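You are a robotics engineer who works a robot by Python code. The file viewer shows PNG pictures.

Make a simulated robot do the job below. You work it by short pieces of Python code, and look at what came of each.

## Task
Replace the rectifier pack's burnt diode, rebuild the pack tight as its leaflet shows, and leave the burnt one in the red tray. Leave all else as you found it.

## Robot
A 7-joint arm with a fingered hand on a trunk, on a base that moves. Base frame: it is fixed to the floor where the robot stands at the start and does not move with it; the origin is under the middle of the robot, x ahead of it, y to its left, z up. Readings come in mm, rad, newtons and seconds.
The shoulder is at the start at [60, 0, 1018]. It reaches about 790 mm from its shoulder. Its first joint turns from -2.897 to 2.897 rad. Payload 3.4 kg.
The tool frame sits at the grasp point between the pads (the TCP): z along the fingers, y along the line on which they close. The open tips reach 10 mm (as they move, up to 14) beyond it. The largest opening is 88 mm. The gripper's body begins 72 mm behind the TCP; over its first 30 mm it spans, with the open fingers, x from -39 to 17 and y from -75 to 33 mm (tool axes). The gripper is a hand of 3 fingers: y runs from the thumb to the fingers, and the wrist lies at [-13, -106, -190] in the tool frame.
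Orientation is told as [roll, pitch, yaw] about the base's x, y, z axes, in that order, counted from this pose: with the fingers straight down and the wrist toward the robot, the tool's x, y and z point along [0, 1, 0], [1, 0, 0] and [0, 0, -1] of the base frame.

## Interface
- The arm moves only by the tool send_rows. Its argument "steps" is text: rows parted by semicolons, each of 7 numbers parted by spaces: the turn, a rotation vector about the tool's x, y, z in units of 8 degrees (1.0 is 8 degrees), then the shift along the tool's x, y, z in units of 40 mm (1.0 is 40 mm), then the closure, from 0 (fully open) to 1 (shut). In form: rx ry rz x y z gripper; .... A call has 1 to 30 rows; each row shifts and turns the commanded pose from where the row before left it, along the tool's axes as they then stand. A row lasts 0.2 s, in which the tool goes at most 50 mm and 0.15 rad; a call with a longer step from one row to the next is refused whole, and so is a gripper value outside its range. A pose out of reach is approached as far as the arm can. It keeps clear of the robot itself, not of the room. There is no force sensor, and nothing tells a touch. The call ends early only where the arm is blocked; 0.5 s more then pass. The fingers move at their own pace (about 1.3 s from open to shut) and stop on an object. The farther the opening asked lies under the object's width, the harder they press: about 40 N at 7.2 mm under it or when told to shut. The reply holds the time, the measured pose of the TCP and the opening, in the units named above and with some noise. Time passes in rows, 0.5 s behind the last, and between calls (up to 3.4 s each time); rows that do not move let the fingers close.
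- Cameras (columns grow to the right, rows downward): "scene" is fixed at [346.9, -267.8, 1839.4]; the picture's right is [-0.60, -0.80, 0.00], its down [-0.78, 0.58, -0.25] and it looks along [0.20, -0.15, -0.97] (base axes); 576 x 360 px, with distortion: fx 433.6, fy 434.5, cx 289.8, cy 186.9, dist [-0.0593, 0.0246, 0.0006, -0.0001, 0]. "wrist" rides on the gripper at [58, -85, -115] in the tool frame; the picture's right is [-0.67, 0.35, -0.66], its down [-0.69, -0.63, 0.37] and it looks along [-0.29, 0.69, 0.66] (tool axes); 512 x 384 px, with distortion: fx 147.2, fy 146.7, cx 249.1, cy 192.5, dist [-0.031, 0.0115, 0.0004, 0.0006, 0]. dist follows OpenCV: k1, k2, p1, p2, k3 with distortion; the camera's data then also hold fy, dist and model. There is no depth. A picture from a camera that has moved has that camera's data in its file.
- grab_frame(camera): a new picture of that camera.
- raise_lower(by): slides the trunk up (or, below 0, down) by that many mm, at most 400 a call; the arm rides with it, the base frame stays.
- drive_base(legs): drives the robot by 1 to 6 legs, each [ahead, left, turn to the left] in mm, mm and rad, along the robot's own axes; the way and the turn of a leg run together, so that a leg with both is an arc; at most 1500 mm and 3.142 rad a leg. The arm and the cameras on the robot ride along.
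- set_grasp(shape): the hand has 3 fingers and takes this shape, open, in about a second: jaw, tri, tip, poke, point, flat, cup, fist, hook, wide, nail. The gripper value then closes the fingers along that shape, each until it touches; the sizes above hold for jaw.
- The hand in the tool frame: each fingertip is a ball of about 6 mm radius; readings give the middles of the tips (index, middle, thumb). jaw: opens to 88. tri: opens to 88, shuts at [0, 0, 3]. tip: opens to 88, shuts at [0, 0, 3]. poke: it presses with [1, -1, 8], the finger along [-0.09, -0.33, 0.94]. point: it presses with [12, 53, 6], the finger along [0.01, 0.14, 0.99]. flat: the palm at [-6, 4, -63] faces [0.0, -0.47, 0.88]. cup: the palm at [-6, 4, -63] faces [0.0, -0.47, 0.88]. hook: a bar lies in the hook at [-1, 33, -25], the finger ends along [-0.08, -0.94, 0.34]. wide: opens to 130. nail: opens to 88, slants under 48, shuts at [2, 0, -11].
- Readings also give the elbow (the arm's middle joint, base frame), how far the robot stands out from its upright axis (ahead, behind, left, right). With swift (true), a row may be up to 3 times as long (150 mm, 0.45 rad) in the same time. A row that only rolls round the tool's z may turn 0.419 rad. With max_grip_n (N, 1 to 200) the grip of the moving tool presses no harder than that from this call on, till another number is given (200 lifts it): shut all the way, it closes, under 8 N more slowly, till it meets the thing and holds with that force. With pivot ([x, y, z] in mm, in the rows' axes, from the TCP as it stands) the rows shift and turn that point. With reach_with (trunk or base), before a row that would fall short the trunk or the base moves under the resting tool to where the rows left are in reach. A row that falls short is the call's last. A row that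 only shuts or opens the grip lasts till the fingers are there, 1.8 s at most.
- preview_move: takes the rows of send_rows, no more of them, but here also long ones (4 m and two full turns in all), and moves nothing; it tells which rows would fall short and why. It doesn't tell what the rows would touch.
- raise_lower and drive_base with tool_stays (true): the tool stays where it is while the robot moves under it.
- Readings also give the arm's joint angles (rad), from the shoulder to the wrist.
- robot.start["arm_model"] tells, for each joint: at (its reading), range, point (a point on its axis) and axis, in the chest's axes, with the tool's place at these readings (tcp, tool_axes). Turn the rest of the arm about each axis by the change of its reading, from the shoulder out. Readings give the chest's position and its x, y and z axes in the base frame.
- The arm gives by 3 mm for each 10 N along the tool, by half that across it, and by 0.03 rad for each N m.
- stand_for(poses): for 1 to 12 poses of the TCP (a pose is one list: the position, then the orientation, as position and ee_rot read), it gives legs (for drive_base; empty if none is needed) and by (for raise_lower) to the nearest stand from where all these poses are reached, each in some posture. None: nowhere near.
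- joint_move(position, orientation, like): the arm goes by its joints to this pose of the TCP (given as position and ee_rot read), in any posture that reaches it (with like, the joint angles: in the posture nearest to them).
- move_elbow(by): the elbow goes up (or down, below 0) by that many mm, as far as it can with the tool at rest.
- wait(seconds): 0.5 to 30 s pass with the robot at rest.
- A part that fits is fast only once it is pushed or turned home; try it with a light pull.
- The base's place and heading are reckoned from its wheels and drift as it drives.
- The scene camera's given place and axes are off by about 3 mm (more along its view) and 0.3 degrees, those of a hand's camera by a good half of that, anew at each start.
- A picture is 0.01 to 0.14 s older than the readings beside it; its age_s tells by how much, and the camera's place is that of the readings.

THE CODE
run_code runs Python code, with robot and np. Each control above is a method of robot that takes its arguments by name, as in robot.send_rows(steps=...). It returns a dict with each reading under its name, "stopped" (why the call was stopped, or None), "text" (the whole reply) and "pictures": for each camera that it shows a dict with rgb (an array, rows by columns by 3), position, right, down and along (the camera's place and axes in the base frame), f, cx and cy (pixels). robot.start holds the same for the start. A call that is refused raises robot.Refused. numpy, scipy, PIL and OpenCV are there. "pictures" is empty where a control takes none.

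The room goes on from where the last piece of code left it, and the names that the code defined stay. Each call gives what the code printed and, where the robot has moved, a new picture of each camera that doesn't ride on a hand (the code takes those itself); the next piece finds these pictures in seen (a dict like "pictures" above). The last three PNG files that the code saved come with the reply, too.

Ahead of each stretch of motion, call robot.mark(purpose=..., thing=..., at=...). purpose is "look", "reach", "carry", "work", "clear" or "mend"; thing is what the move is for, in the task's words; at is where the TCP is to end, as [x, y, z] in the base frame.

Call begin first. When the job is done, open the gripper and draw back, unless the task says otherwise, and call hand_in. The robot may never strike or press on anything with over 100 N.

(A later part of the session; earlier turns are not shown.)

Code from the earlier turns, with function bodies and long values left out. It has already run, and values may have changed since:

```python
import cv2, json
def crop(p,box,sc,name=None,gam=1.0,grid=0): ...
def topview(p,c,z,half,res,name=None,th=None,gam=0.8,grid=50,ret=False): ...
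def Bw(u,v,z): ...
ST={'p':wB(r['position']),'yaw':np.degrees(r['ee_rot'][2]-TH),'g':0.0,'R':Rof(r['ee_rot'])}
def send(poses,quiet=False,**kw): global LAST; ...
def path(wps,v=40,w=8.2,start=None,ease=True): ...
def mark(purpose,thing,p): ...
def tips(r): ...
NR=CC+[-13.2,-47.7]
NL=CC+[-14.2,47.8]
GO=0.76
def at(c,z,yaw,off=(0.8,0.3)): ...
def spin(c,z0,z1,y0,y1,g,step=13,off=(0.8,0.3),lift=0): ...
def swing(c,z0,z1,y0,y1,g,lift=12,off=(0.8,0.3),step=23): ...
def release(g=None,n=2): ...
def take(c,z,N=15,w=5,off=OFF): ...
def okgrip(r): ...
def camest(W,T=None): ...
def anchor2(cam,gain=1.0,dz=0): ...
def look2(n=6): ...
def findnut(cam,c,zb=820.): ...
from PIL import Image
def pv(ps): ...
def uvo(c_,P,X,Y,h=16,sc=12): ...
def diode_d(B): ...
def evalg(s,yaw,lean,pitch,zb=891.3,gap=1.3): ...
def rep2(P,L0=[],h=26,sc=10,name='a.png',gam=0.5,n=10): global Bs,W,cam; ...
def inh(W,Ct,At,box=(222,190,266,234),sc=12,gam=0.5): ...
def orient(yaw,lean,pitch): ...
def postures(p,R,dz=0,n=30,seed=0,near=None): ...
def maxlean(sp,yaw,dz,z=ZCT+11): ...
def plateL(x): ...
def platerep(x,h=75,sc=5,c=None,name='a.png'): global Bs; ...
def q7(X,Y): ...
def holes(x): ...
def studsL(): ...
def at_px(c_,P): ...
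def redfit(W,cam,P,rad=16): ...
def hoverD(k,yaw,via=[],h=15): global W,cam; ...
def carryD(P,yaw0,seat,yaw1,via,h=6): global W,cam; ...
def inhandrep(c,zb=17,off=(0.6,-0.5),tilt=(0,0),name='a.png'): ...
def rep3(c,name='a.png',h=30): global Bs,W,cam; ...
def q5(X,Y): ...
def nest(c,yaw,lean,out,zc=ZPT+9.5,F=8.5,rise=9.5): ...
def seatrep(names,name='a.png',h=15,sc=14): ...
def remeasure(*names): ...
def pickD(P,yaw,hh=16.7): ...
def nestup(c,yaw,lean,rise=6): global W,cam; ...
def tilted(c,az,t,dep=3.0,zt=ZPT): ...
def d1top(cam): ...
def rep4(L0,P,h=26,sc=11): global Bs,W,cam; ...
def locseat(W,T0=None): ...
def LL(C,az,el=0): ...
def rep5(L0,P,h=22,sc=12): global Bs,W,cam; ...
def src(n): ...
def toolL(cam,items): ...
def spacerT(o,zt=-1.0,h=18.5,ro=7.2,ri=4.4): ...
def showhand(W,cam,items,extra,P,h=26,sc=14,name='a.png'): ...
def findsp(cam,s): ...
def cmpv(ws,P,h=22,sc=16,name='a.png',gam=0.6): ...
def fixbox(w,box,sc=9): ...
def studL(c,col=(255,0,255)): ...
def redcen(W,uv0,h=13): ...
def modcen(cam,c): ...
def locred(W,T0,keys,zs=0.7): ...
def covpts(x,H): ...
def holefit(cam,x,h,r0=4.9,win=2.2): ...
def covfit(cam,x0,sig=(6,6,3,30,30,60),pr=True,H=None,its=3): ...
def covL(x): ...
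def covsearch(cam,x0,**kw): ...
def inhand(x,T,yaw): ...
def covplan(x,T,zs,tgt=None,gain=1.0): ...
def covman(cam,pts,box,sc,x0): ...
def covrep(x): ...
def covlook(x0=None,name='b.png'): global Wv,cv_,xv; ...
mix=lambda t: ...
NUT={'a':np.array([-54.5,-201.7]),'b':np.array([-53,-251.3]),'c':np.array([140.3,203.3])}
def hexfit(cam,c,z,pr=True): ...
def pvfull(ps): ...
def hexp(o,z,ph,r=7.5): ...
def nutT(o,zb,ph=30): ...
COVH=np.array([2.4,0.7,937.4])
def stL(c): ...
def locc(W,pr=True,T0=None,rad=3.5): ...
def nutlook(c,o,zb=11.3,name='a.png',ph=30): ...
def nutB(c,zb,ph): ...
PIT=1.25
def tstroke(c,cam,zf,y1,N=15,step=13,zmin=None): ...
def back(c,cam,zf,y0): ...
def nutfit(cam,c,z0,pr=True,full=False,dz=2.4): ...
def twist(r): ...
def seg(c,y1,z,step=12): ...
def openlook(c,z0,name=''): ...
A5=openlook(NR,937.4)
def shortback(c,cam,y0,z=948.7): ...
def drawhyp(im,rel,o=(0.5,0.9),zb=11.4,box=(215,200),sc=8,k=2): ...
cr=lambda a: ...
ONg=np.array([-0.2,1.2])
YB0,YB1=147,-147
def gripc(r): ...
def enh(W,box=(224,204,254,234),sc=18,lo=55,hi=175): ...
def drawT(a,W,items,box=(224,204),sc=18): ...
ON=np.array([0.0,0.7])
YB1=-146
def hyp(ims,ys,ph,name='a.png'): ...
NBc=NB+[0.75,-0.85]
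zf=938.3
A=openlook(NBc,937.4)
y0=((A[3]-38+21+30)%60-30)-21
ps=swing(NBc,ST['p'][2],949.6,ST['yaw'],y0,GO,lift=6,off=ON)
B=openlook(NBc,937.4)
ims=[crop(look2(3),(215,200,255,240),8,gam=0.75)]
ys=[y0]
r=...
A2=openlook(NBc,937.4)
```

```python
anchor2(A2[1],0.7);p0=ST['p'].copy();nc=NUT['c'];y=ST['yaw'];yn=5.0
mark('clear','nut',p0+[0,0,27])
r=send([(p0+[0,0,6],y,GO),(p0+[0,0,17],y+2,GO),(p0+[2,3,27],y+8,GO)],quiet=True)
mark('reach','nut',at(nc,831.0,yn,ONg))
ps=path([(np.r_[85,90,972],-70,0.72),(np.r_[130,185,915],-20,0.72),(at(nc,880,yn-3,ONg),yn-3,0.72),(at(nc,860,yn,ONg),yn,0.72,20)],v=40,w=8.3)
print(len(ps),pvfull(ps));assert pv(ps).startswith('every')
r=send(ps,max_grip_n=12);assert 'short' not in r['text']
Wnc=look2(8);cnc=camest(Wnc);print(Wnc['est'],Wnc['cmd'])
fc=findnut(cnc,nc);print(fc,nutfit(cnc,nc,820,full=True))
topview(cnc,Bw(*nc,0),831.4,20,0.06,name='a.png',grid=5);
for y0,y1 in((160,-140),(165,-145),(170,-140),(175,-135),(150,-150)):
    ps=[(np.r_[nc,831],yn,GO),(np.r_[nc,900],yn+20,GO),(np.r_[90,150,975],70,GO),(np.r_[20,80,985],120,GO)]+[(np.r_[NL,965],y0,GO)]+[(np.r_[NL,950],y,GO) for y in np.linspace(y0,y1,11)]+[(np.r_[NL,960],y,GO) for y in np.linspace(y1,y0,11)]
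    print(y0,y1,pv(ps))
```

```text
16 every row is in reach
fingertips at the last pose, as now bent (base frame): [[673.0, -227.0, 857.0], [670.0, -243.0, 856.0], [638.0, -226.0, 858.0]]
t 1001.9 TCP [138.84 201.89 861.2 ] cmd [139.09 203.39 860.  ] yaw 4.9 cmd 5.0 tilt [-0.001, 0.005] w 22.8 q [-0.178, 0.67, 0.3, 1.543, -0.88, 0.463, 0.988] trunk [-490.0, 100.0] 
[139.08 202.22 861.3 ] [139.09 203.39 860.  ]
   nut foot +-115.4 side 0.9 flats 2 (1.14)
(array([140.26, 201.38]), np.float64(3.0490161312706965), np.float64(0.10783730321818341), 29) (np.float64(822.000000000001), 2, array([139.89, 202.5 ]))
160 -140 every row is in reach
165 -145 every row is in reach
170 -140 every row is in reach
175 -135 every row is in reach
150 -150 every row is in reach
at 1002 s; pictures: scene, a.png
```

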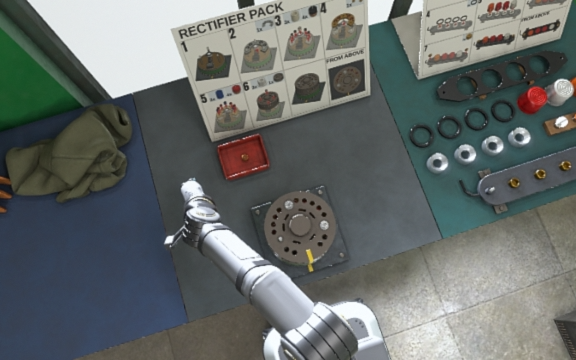

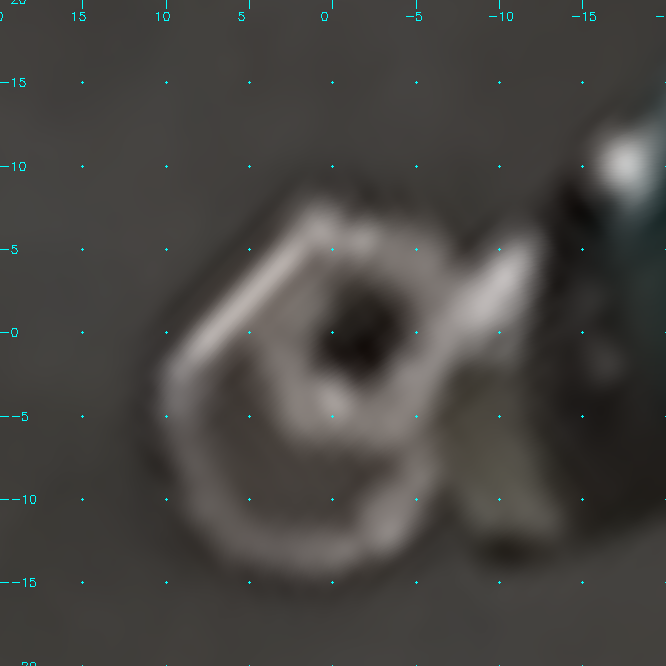

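```python
ST['p']=Wnc['est'].copy();nc=fc[0].copy();yn=2.0
ps=path([(at(nc,831.6,yn,ONg),yn,0.72,9)]);assert pv(ps).startswith('every')
r=send(ps);assert 'short' not in r['text']
YL0,YL1=165,-143
mark('carry','nut',at(NL,953,YL0,ONg))
r=take(nc,831.6,N=12,w=5,off=ONg);print(okgrip(r),gripc(r));assert okgrip(r)
Wng3=look2(8);cng3=camest(Wng3);cng3['true']=Wng3['est'];print(Wng3['est'],Wng3['cmd'])
showhand(Wng3,cng3,nutT(ONg,11.3),[],np.r_[nc,826],h=20,sc=18,name='b.png')
g=ST['g'];p0=ST['p'].copy()
psC=path([(p0+[0,0,25],yn+4,g),(np.r_[112,175,935],50,g),(np.r_[45,105,980],108,g),(at(NL,973,YL0-7,ONg),YL0-7,g),(at(NL,963,YL0,ONg),YL0,g,12)],v=36,w=8.3)
print(len(psC),pv(psC));assert pv(psC).startswith('every')
r=send(psC);tips(r);print(gripc(r));assert 'short' not in r['text']
Wh3_,ch3=nutlook(NL,ONg)
Image.fromarray(np.hstack([enh(Wh3_,lo=25,hi=150),drawT(enh(Wh3_,lo=25,hi=150),Wh3_,nutT(ONg,11.3))])).save('c.png')
```

```text
t 1003.4 TCP [139.94 202.38 830.2 ] cmd [139.06 201.54 831.6 ] yaw 2.0 cmd 2.0 tilt [0.003, 0.004] w 22.8 q [-0.257, 0.724, 0.204, 1.541, -0.939, 0.417, 1.129] trunk [-490.0, 100.0] 
  tips [[7.5, 9.2, 3.0], [-8.6, 10.1, 3.2], [-0.2, -9.7, 1.8]] gap 19.3
True [-1.    1.64]
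[139.78 202.07 830.79] [139.06 201.54 831.6 ]
21 every row is in reach
t 1009.4 TCP [-10.66  47.77 962.1 ] cmd [-11.08  47.95 963.  ] yaw 164.9 cmd 165.0 tilt [-0.003, -0.001] w 8.1 q [0.663, 1.07, 1.403, 1.288, -0.527, 1.972, -2.183] trunk [-490.0, 100.0] 
  tips [[8.0, 9.0, 3.7], [-8.8, 8.1, 2.3], [-1.4, -9.5, 1.6]] gap 18.1
[-0.02  1.44]
  locc [ -9.86  48.67 962.58] vs cmd [ 1.2  0.7 -0.4] vs est [1.1 0.6 0.1] rot [ 1.4  0.7 -6.8] holes 13 score 57
   stud in tool [ 0.8  2.2 25.2]
at 1009 s; pictures: scene, b.png, a.png, c.png
```

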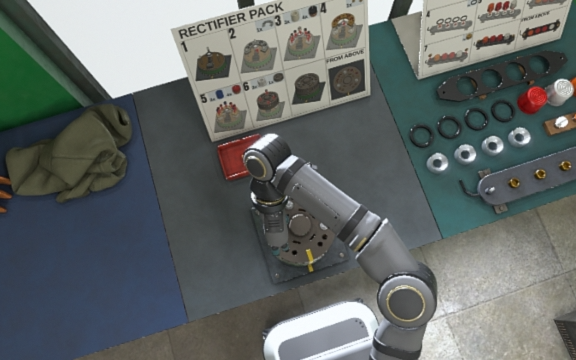

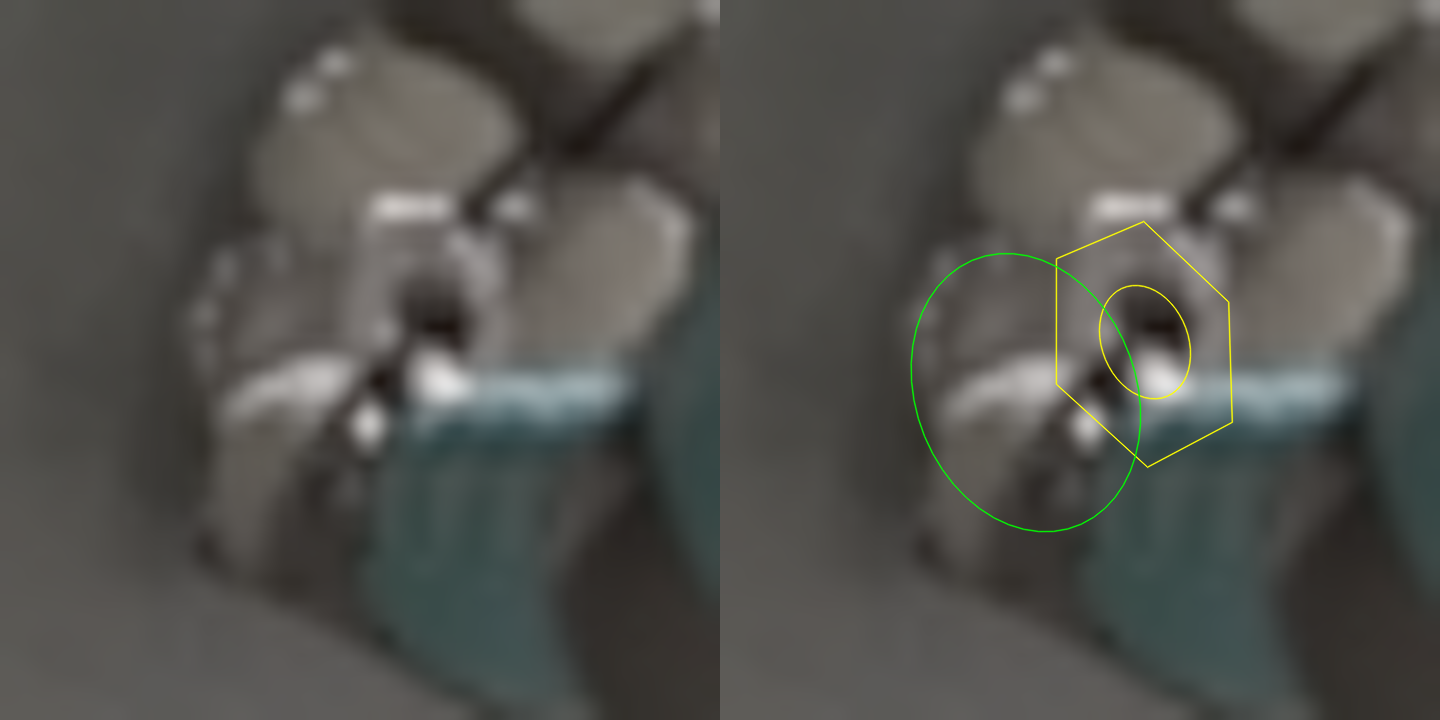

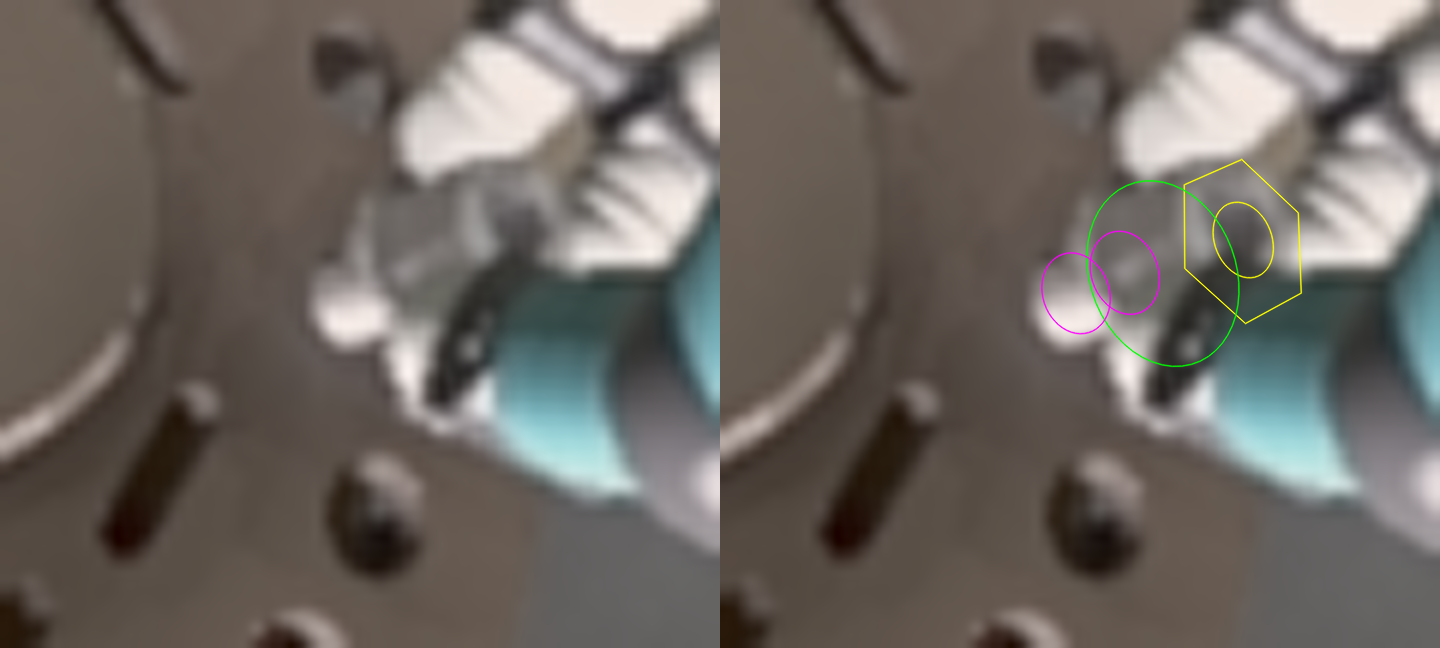

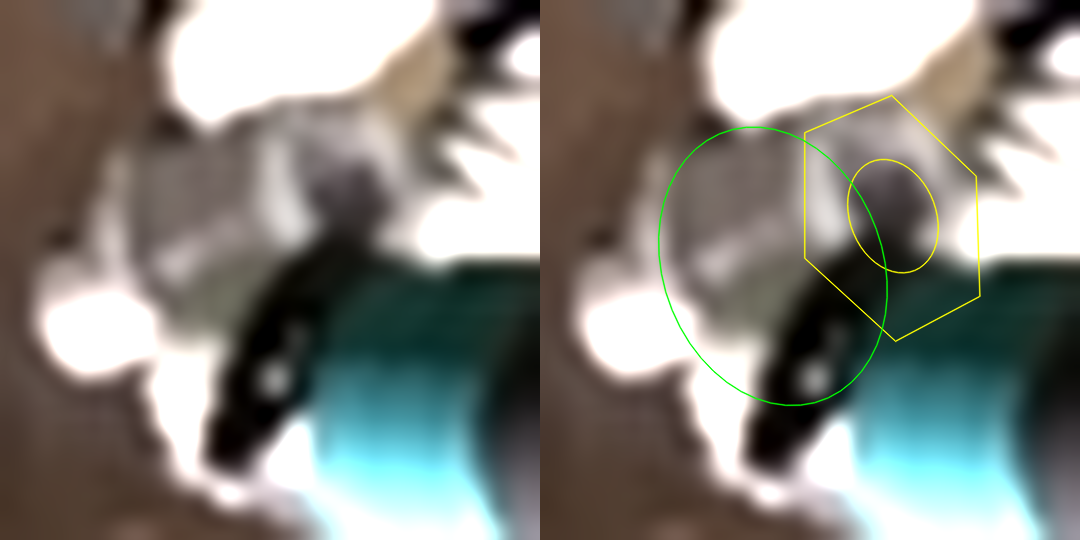

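```python
NLc=NL+[0.8,0.2];ONc=np.array([1.0,1.1]);anchor2(ch3,1.0,0.3);g=ST['g']
r=send([(at(NLc,z,YL0,ONc),YL0,g) for z in(960,957.5,955.5,953.8,952.5)]);tips(r);print(gripc(r))
Wt_,ct_=nutlook(NLc,ONc,10.8)
Image.fromarray(np.hstack([enh(Wt_,lo=25,hi=150),drawT(enh(Wt_,lo=25,hi=150),Wt_,nutT(ONc,10.8))])).save('b.png')
```

```text
t 1010.5 TCP [ -9.49  47.75 952.7 ] cmd [-10.07  49.34 952.5 ] yaw 165.0 cmd 165.0 tilt [-0.003, -0.001] w 7.5 q [0.653, 1.033, 1.333, 1.304, -0.489, 1.932, -2.225] trunk [-490.0, 100.0] 
  tips [[7.2, 8.6, 3.5], [-8.0, 5.5, 1.4], [-1.5, -10.1, 2.0]] gap 17.1
[1.02 0.1 ]
  locc [-10.05  49.61 953.35] vs cmd [0.  0.3 0.8] vs est [-0.  1.  0.] rot [-0.  -0.4 -4.7] holes 13 score 58
   stud in tool [ 1.3  1.  16. ]
at 1011 s; pictures: scene, a.png, b.png
```

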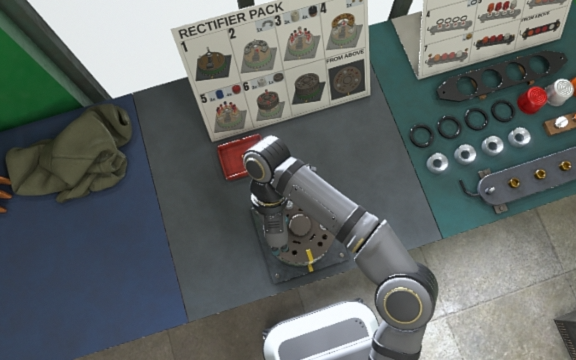

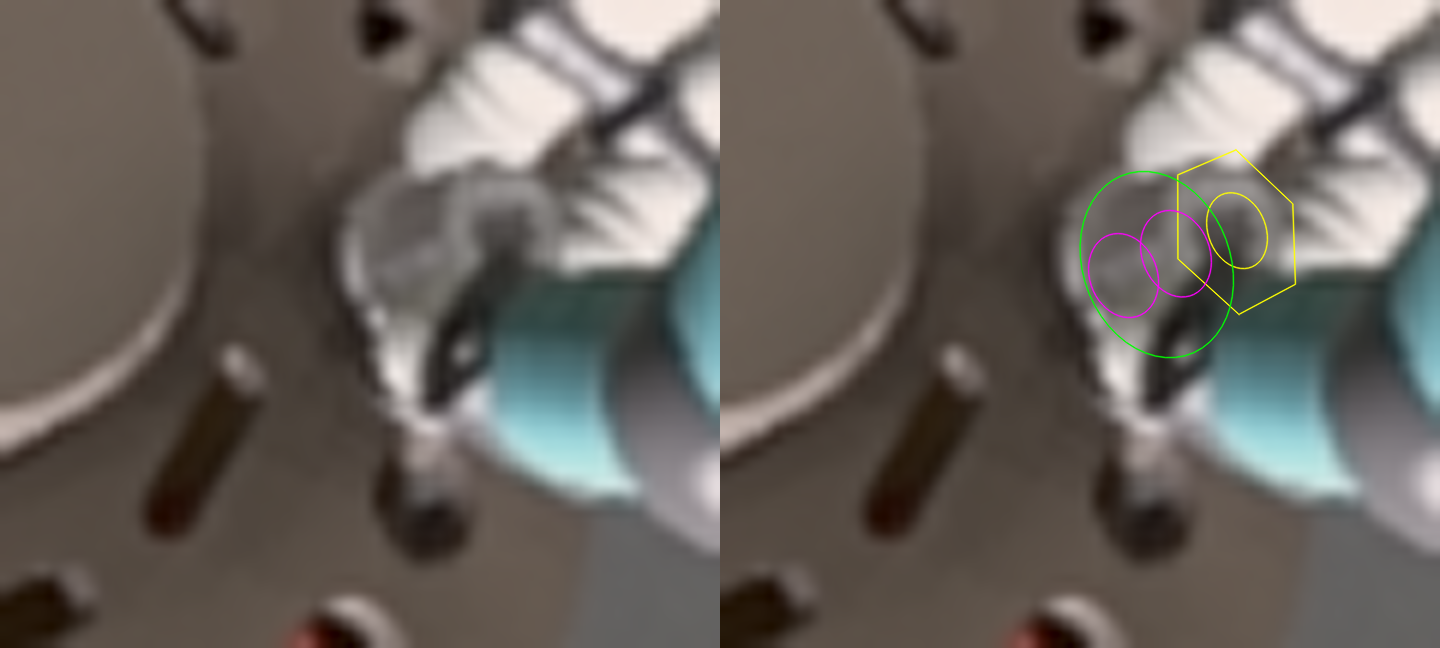

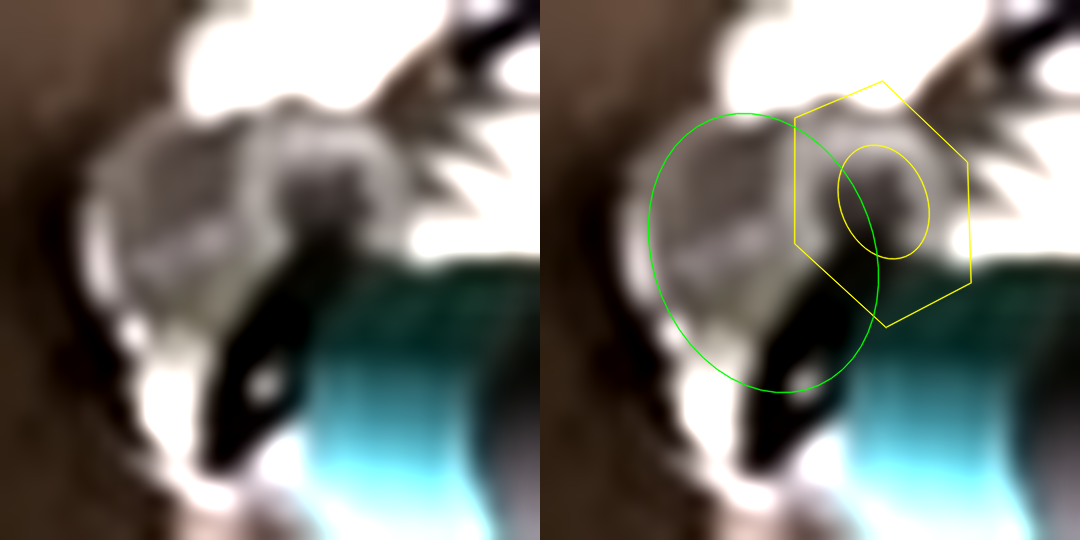

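```python
ONc=np.array([1.2,0.7]);anchor2(ct_,0.7,-0.5)
mark('work','nut',at(NLc,951.3,YL1,ONc))
ps=spin(NLc,952.5,951.3,YL0,YL1,g,step=13,off=ONc)
print(len(ps),pv(ps));assert pv(ps).startswith('every')
r=send(ps);tips(r);print('short' in r['text'],r["joints allow a turn about the tool's z of"])
Wt2_,ct2_=nutlook(NLc,ONc,11,name='b.png')
assert okgrip(r) and ct2_['true'][2]<953.5
release(GO);A=openlook(NLc,941.2);Image.fromarray(A[4]).save('a.png')
```

```text
25 every row is in reach
t 1016.0 TCP [-12.81  50.31 951.2 ] cmd [-11.55  50.04 951.3 ] yaw -143.1 cmd -143.0 tilt [0.002, 0.0] w 6.2 q [2.236, -0.759, 2.157, 1.398, 0.201, 1.801, 2.403] trunk [-490.0, 100.0] 
  tips [[7.0, 10.9, 2.8], [-8.0, 7.0, 2.7], [0.5, -9.5, 2.7]] gap 18.4
False [0.698, -6.109]
  locc [-12.24  50.59 952.02] vs cmd [-0.7  0.6  0.7] vs est [-0.1  1.   0. ] rot [-0.6  0.4 -5.3] holes 11 score 51
   stud in tool [ 2.1  0.5 14.7]
  locc [-11.88  50.72 949.9 ] vs cmd [-0.3  0.7 -1.4] vs est [-0.2  0.2  0.1] rot [-0.3 -0.3 -3.5] holes 11 score 54
   nut foot +3.4 side -1.2 flats 34 (1.21)
at 1017 s; pictures: scene, b.png, a.png
```

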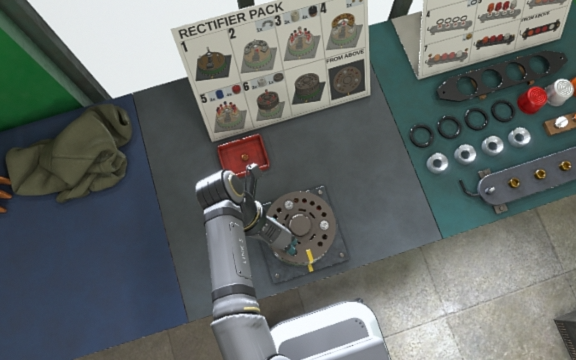

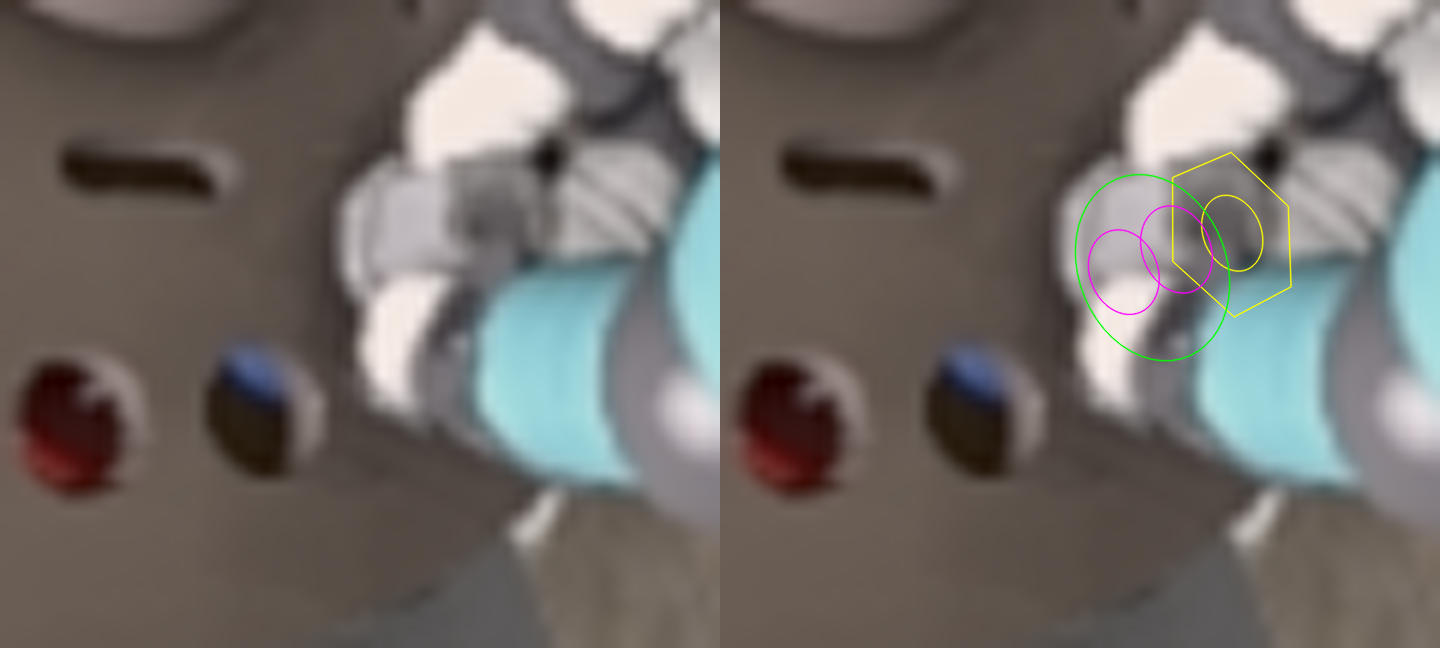

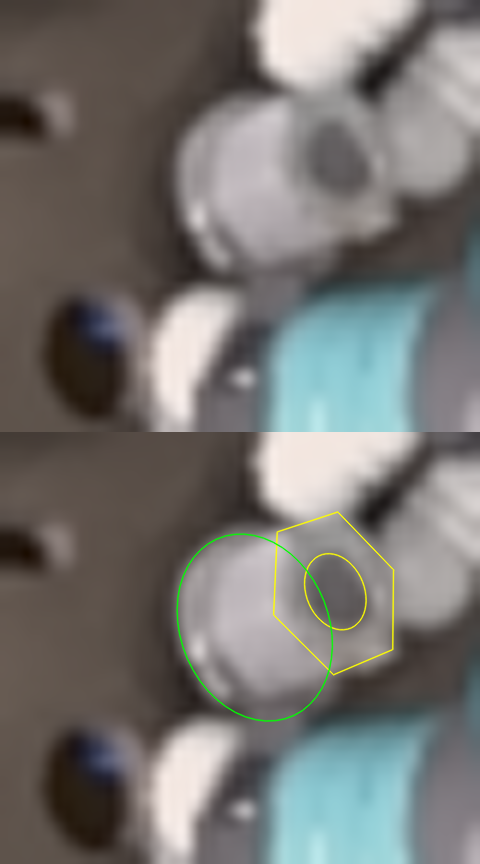

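```python
NLc=NL+[0.8,-0.3];ON=np.array([-0.2,0.5])
ims=[];zf=941.3;cam_=A[1];hs=[]
for i in range(3):
    B=back(NLc,cam_,zf,YL0);ims.append(B[4]);hs.append(B[2])
    A=tstroke(NLc,B[1],zf+0.3,YL1);zf-=PIT*(YL0-YL1)/360;cam_=A[1];hs.append(A[2])
    if abs(A[2]-zf)>1.8: print('unexpected height');break
ims.append(A[4]);print(np.round(np.array(hs)-COVH[2],1),zf-COVH[2])
Image.fromarray(np.hstack(ims)).resize((1600,720)).save('a.png')
```

```text
locc [-10.64  47.82 951.92] vs cmd [ 0.3 -0.  -0.6] vs est [-0.   1.   0.4] rot [ 0.9 -0.5 -5.3] holes 11 score 64
   nut foot +2.7 side 0.0 flats 22 (1.32)
  tips [[7.7, 8.4, 3.2], [-7.4, 10.4, 3.3], [0.3, -10.2, 1.7]] gap 19.6
t 1029.1 TCP [-10.5   48.25 952.8 ] cmd [-10.87  48.3  951.73] yaw -142.8 cmd -143.0 tilt [-0.004, -0.004] w 7.2 q [2.246, -0.761, 2.164, 1.391, 0.197, 1.805, 2.396] trunk [-490.0, 100.0] 
  tips [[7.9, 8.4, 3.5], [-8.0, 8.5, 3.5], [1.0, -9.8, 2.0]] gap 18.2
  locc [-11.93  48.96 953.06] vs cmd [-1.1  0.7  1.3] vs est [ 0.5  0.3 -0.1] rot [-0.2 -0.4 -2.4] holes 11 score 53
   nut foot +1.9 side -0.6 flats 7 (1.20)
  locc [-10.53  46.23 951.24] vs cmd [ 0.4 -1.6 -0.2] vs est [-0.6  0.6 -0.2] rot [ 2.4 -0.4 -3.5] holes 11 score 59
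   nut foot +1.6 side -0.3 flats 13 (1.17)
  tips [[7.1, 8.2, 3.4], [-7.0, 9.2, 3.6], [0.9, -9.9, 1.4]] gap 18.6
t 1042.2 TCP [-10.13  48.38 951.5 ] cmd [-10.87  48.3  950.66] yaw -142.9 cmd -143.0 tilt [-0.001, 0.002] w 6.6 q [2.251, -0.756, 2.171, 1.393, 0.194, 1.798, 2.4] trunk [-490.0, 100.0] 
  tips [[7.8, 7.0, 3.5], [-8.2, 8.1, 2.8], [0.9, -8.7, 1.4]] gap 16.2
  locc [-10.24  49.63 951.95] vs cmd [0.6 1.3 1.3] vs est [-0.1  0.8 -0.1] rot [-0.4  1.  -3.4] holes 11 score 52
   nut foot +0.5 side -0.9 flats 11 (1.25)
  locc [-10.05  47.62 951.  ] vs cmd [ 0.9 -0.2  0.6] vs est [1.  1.  0.4] rot [ 1.5 -1.2 -2.7] holes 11 score 60
   nut foot +0.4 side 0.0 flats 8 (1.17)
  tips [[7.6, 7.4, 3.4], [-7.7, 8.5, 3.2], [0.3, -10.8, 2.0]] gap 18.8
t 1055.0 TCP [ -9.61  47.5  950.7 ] cmd [-10.87  48.3  949.59] yaw -142.9 cmd -143.0 tilt [-0.002, 0.0] w 6.2 q [2.239, -0.768, 2.149, 1.398, 0.208, 1.796, 2.389] trunk [-490.0, 100.0] 
  tips [[7.6, 7.8, 2.9], [-7.8, 8.4, 2.2], [1.3, -8.3, 1.9]] gap 16.4
  locc [-10.67  48.51 950.4 ] vs cmd [0.2 0.2 0.8] vs est [-0.6  0.4 -0.4] rot [ 0.9  1.5 -5.1] holes 11 score 54
   nut foot +-0.2 side -0.6 flats 8 (1.21)
[ 2.7  1.9  1.6  0.5  0.4 -0.2] 0.691666666666606
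at 1056 s; pictures: scene, a.png
```

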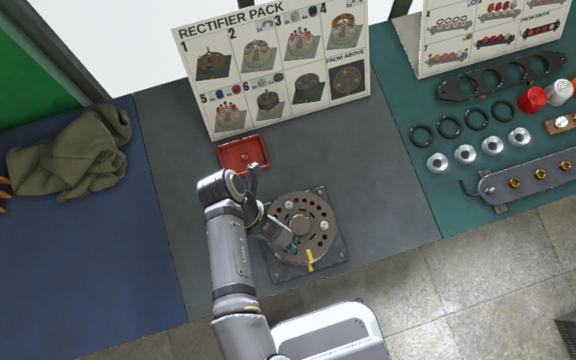

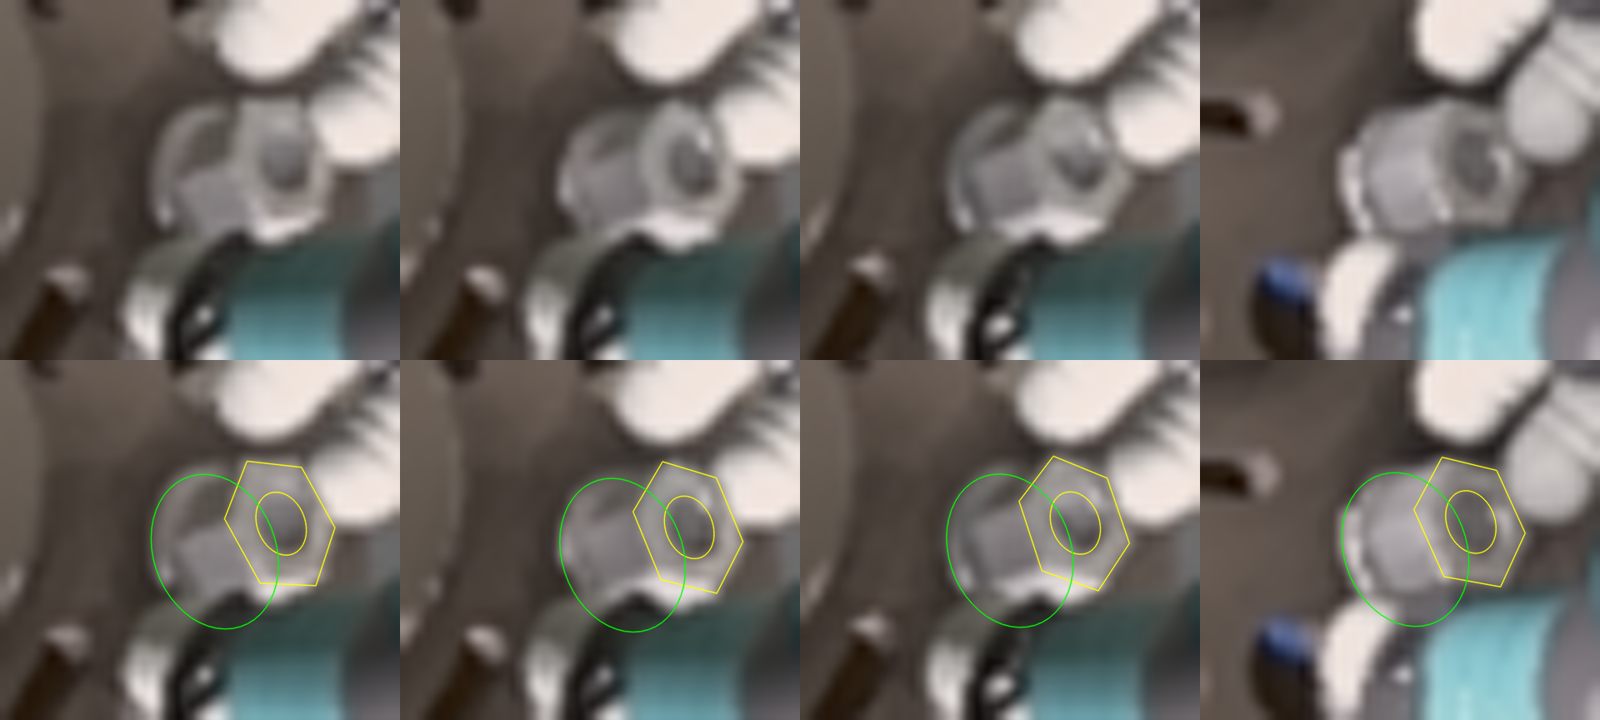

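```python
B=back(NLc,A[1],938.3,YL0)
anchor2(B[1],0.8);mark('work','nut',at(NLc,949.2,YL1,ON))
r=take(NLc,949.6,N=19,w=5,off=ON);print(twist(r));ims=[];ys=[]
for y1 in(-50,-81,-112,-143):
    if not okgrip(r) or twist(r)>13: break
    r,im=seg(NLc,y1,949.0,step=13 if y1==-50 else 10.5);ims.append(im);ys.append(y1)
Image.fromarray(np.hstack([cr(drawhyp(i,None)) for i in ims])).save('a.png');Image.fromarray(B[4]).save('b.png')
```

```text
locc [-10.57  47.24 950.34] vs cmd [ 0.4 -0.6  0.8] vs est [-0.1 -0.  -0.4] rot [ 2.8  0.7 -5.4] holes 11 score 62
   nut foot +-0.5 side 0.0 flats 16 (1.16)
  tips [[6.9, 7.8, 2.3], [-7.5, 9.9, 2.6], [1.0, -9.7, 1.9]] gap 18.5
-4.008783405227607
  yaw -50 twist 3 [[9.0, 7.9, 3.1], [-6.4, 9.5, 2.9], [0.5, -7.8, 2.2]] yaw err 0.1
  yaw -81 twist -1 [[7.9, 8.0, 3.8], [-7.4, 9.0, 3.5], [0.5, -7.8, 2.2]] yaw err 0.2
  yaw -112 twist -2 [[7.5, 10.0, 3.2], [-7.6, 6.8, 2.4], [0.5, -9.3, 2.4]] yaw err 0.0
  yaw -143 twist -8 [[7.5, 10.0, 3.2], [-7.7, 4.1, 1.1], [2.2, -10.1, 2.5]] yaw err -0.2
at 1071 s; pictures: scene, a.png, b.png
```

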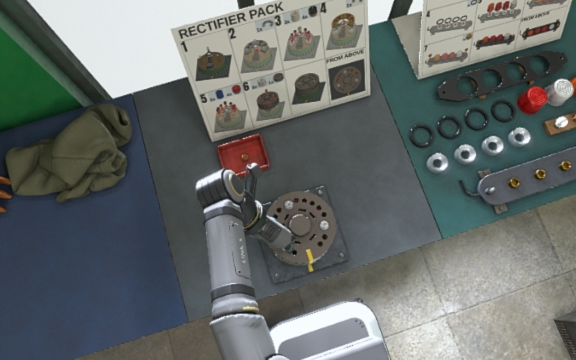

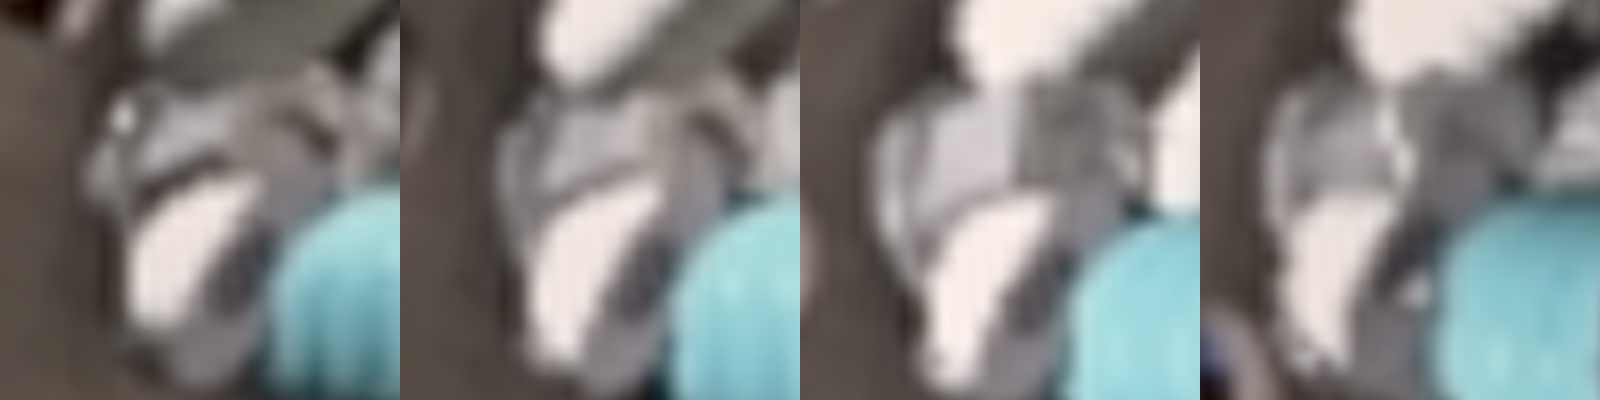

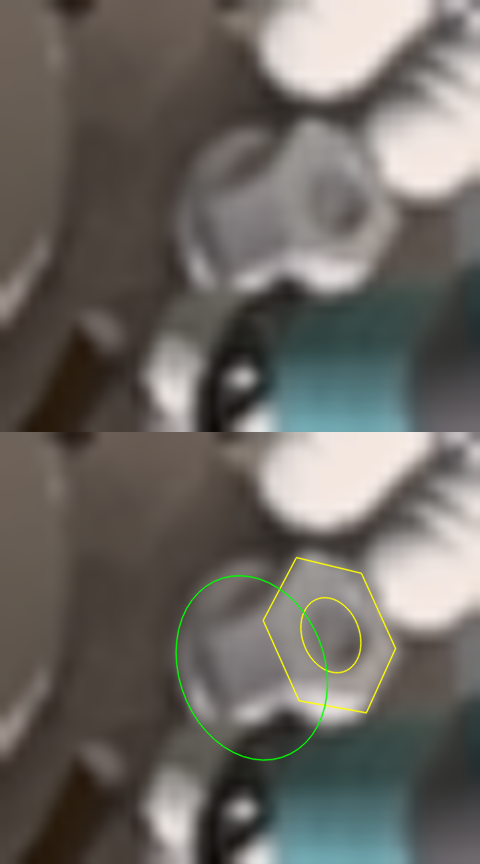

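```python
release(GO);A=openlook(NLc,937.4)
y0=((A[3]+112+30)%60-30)-112;y1=y0-35;print(y0,y1)
mark('work','nut',at(NLc,949.2,y1,ON))
shortback(NLc,A[1],y0,z=949.6)
B=openlook(NLc,937.4);anchor2(B[1],0.9)
r=take(NLc,949.5,N=26,w=5,off=ON);print(twist(r));ims=[crop(look2(3),(215,200,255,240),8,gam=0.75)]
r,im=seg(NLc,y1,949.3,step=9);ims.append(im)
hyp(ims,[y0,y1],A[3])
release(GO);A2=openlook(NLc,937.4)
Image.fromarray(np.hstack([A[4],B[4],A2[4]])).save('b.png')
```

```text
locc [-11.39  49.92 949.97] vs cmd [-0.5  1.6  1. ] vs est [-0.6  1.1  0. ] rot [ 0.3 -0.3 -3.9] holes 11 score 51
   nut foot +-1.4 side -0.9 flats 3 (1.38)
-117 -152
  locc [-11.35  48.83 949.23] vs cmd [-0.4  0.3 -0.4] vs est [-0.3  0.6 -0.5] rot [ 0.4  2.3 -5.2] holes 11 score 48
   nut foot +-0.6 side -0.9 flats 3 (1.48)
  tips [[7.2, 9.6, 2.9], [-7.2, 7.8, 2.9], [-1.2, -10.5, 2.4]] gap 19.2
3.576334374997351
  yaw -152 twist 1 [[7.7, 6.5, 1.9], [-6.7, 9.1, 2.5], [0.2, -9.3, 1.2]] yaw err 0.0
  locc [-10.02  48.09 950.05] vs cmd [ 0.8 -0.1  0.8] vs est [0.4 0.9 0.3] rot [-0.4  1.1 -6.5] holes 11 score 58
   nut foot +-1.2 side -0.6 flats 0 (1.34)
at 1079 s; pictures: scene, a.png, b.png
```

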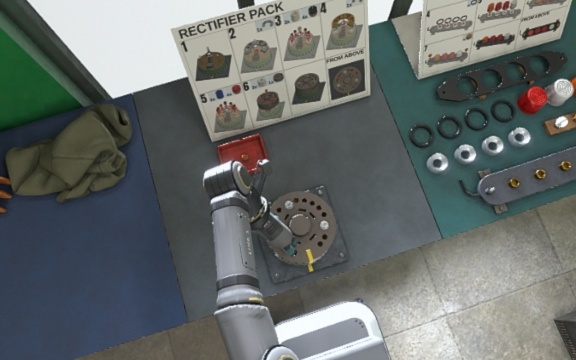

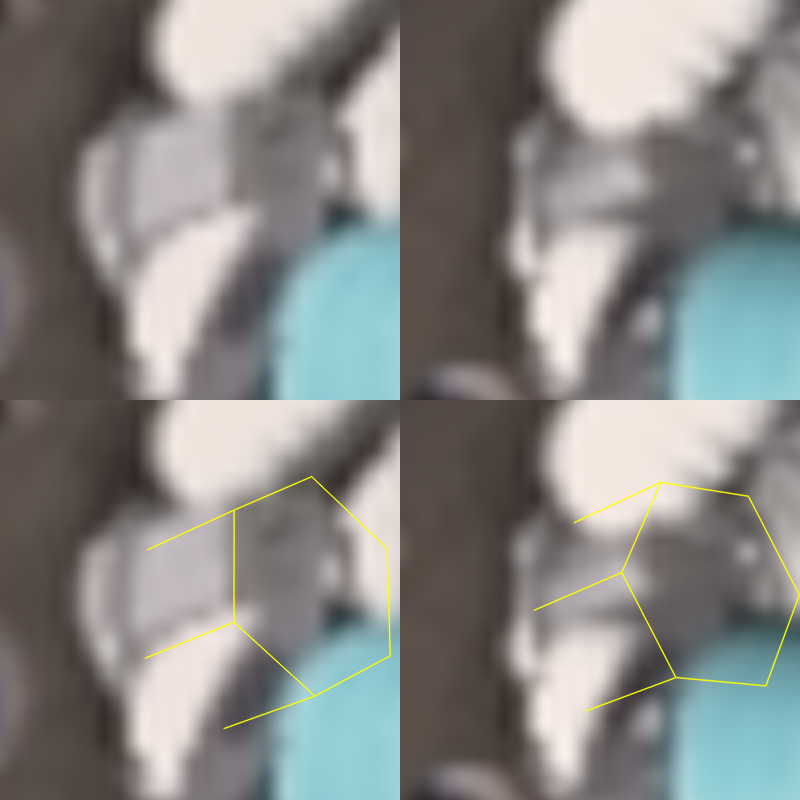

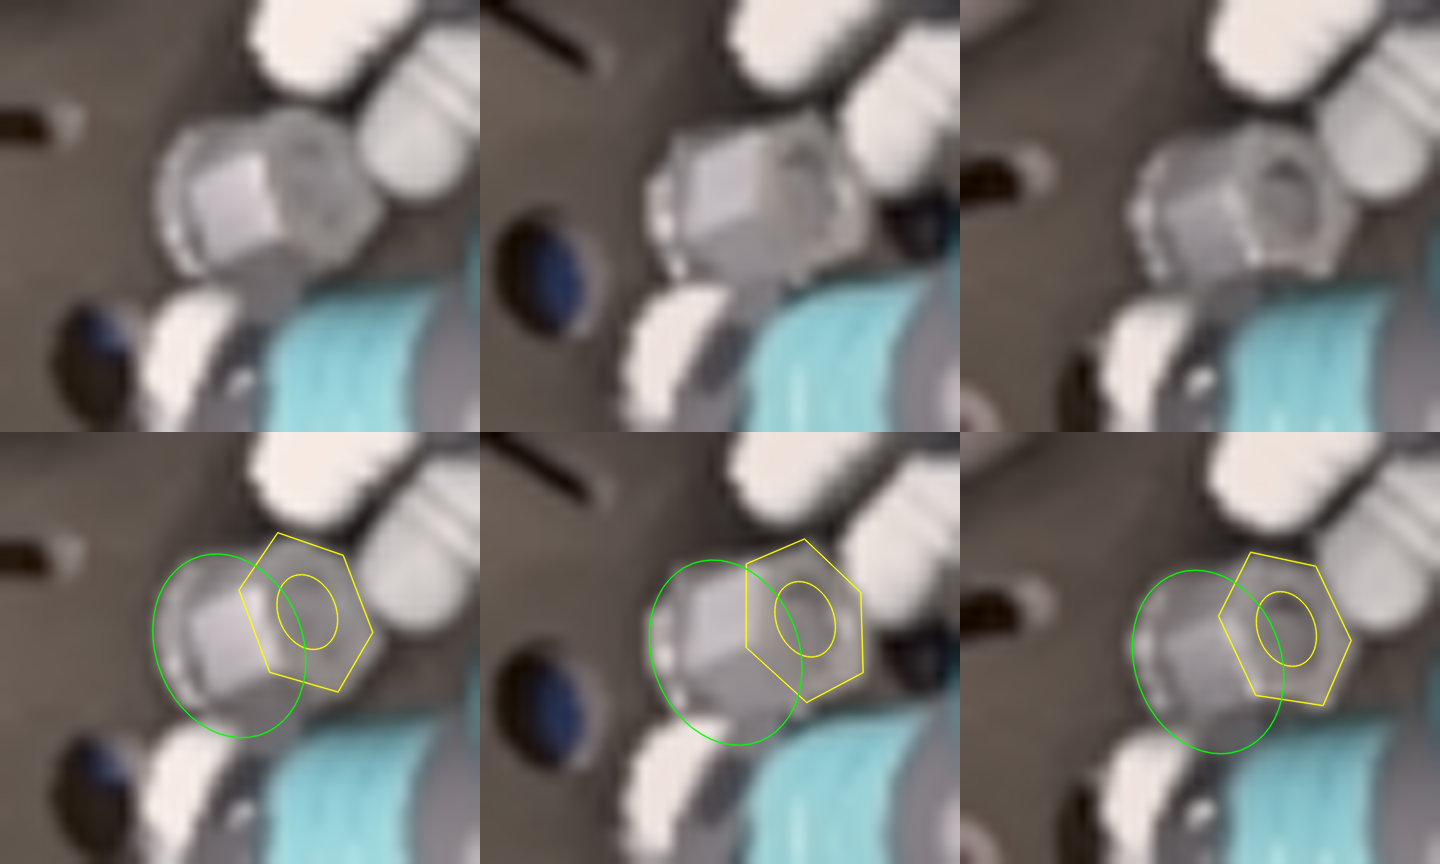

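```python
anchor2(A2[1],0.7);p0=ST['p'].copy();y=ST['yaw'];NRc=NR+[0.2,-0.2]
mark('clear','nut',p0+[0,0,24])
r=send([(p0+[0,0,6],y,GO),(p0+[0,0,16],y+2,GO),(p0+[0,-3,24],y+8,GO)],quiet=True)
mark('reach','nut',at(NRc,949.6,-86,ON))
ps=path([(np.r_[-12,0,976],-116,GO),(at(NRc,970,-88,ON),-88,GO),(at(NRc,962,-86,ON),-86,GO,10)],v=30,w=8.3)
assert pv(ps).startswith('every');r=send(ps);assert 'short' not in r['text']
W_=look2(8);cm=locc(W_);anchor2(cm,0.9)
send([(at(NRc,z,-86,ON),-86,GO) for z in(957,952,949.6)],quiet=True)
B=openlook(NRc,937.4);anchor2(B[1],0.9)
mark('work','nut',at(NRc,949.3,-131,ON))
r=take(NRc,949.5,N=26,w=5,off=ON);print(twist(r));ims=[crop(look2(3),(215,200,255,240),8,gam=0.75)]
r,im=seg(NRc,-131,949.3,step=9);ims.append(im)
hyp(ims,[-86,-131],34)
release(GO);A2=openlook(NRc,937.4)
Image.fromarray(np.hstack([B[4],A2[4]])).save('b.png')
```

```text
t 1082.0 TCP [-11.27 -46.1  961.9 ] cmd [-10.83 -46.73 962.  ] yaw -85.9 cmd -86.0 tilt [-0.006, 0.0] w 18.8 q [1.976, -0.281, 2.019, 1.934, -0.436, 1.127, 1.765] trunk [-490.0, 100.0] 
  locc [-11.47 -46.35 961.96] vs cmd [-0.6  0.4 -0. ] vs est [ 0.5  0.1 -0.3] rot [-3.   1.  -6.8] holes 12 score 64
  locc [-11.39 -47.34 949.35] vs cmd [-0.6 -0.6 -0.3] vs est [-0.8  0.7 -0.2] rot [-1.2  2.6 -7.9] holes 12 score 64
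   nut foot +-0.2 side -0.9 flats 33 (1.41)
  tips [[6.2, 7.9, 3.2], [-7.6, 9.3, 3.0], [3.0, -8.9, 2.5]] gap 17.5
-11.93815049450484
  yaw -131 twist 7 [[7.1, 5.6, 1.6], [-7.0, 10.8, 3.2], [-2.1, -8.3, 2.4]] yaw err 0.1
  locc [ -8.89 -46.57 949.37] vs cmd [1.6 0.4 0.1] vs est [ 0.4  0.7 -0.4] rot [-0.6  1.6 -4. ] holes 11 score 56
   nut foot +-0.6 side -0.9 flats 22 (1.11)
at 1088 s; pictures: scene, a.png, b.png
```

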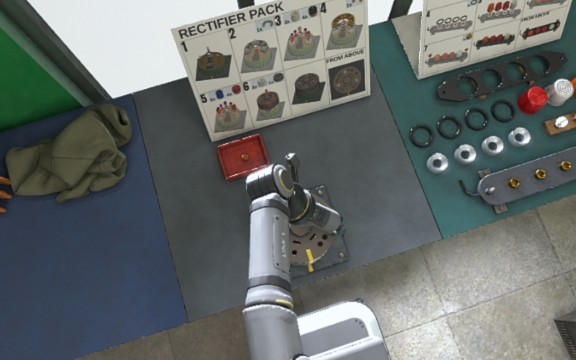

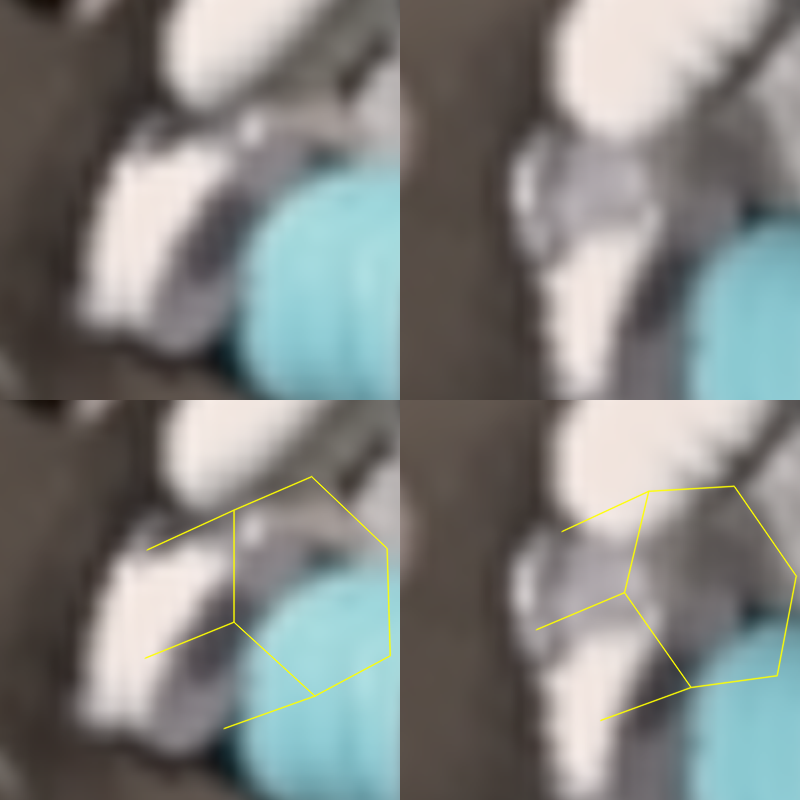

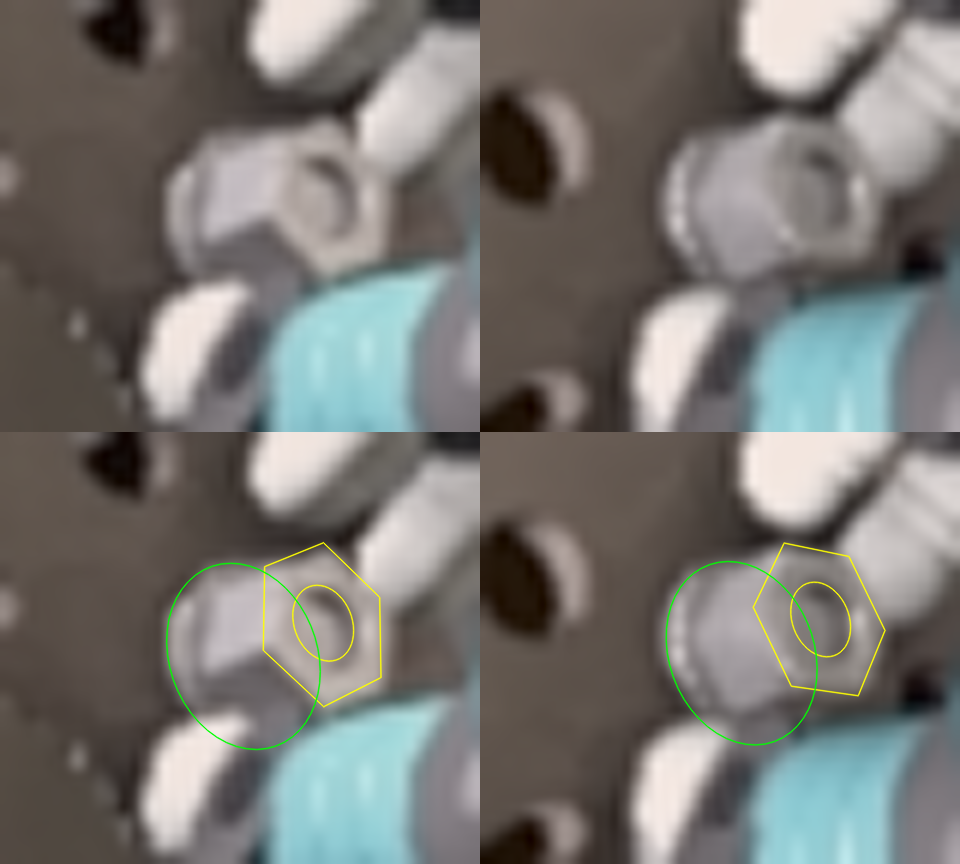

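```python
Wq=look2(24);cq=locc(Wq)
def nuttop(cam,c,z=948.6,half=11,res=0.05):
    a=topview(cam,Bw(c[0],c[1],0),z,half,res,ret=True).mean(-1);lo,hi=np.percentile(a,[12,93]);a=(255*np.clip((a-lo)/(hi-lo),0,1)).astype(np.uint8);return np.dstack([a]*3).copy()
def withhex(a,c0,ph,res=0.05,col=(255,255,0)):
    a=a.copy();n=a.shape[0];P=hexp(c0,0,ph);pts=np.c_[(n-1)/2-P[:,1]/res,(n-1)/2-P[:,0]/res];cv2.polylines(a,[(pts*16).astype(np.int32)],False,col,1,cv2.LINE_AA,4);return a
rows=[]
for cm in(A5[1],B[1],cq):
    z,ph,cc=nutfit(cm,NRc,937.2,full=True);a=nuttop(cm,cc,z+11.4);rows.append(np.vstack([a,withhex(a,(0,0),33)]))
Image.fromarray(np.hstack(rows)).save('a.png')
```

```text
locc [ -8.93 -46.53 949.3 ] vs cmd [ 1.6  0.5 -0. ] vs est [ 0.3  0.7 -0.4] rot [-0.   2.1 -4.7] holes 11 score 57
   nut foot +0.2 side -0.3 flats 34 (1.12)
   nut foot +-0.2 side -0.9 flats 33 (1.41)
   nut foot +-0.8 side -0.9 flats 22 (1.10)
at 1088 s; pictures: a.png
```

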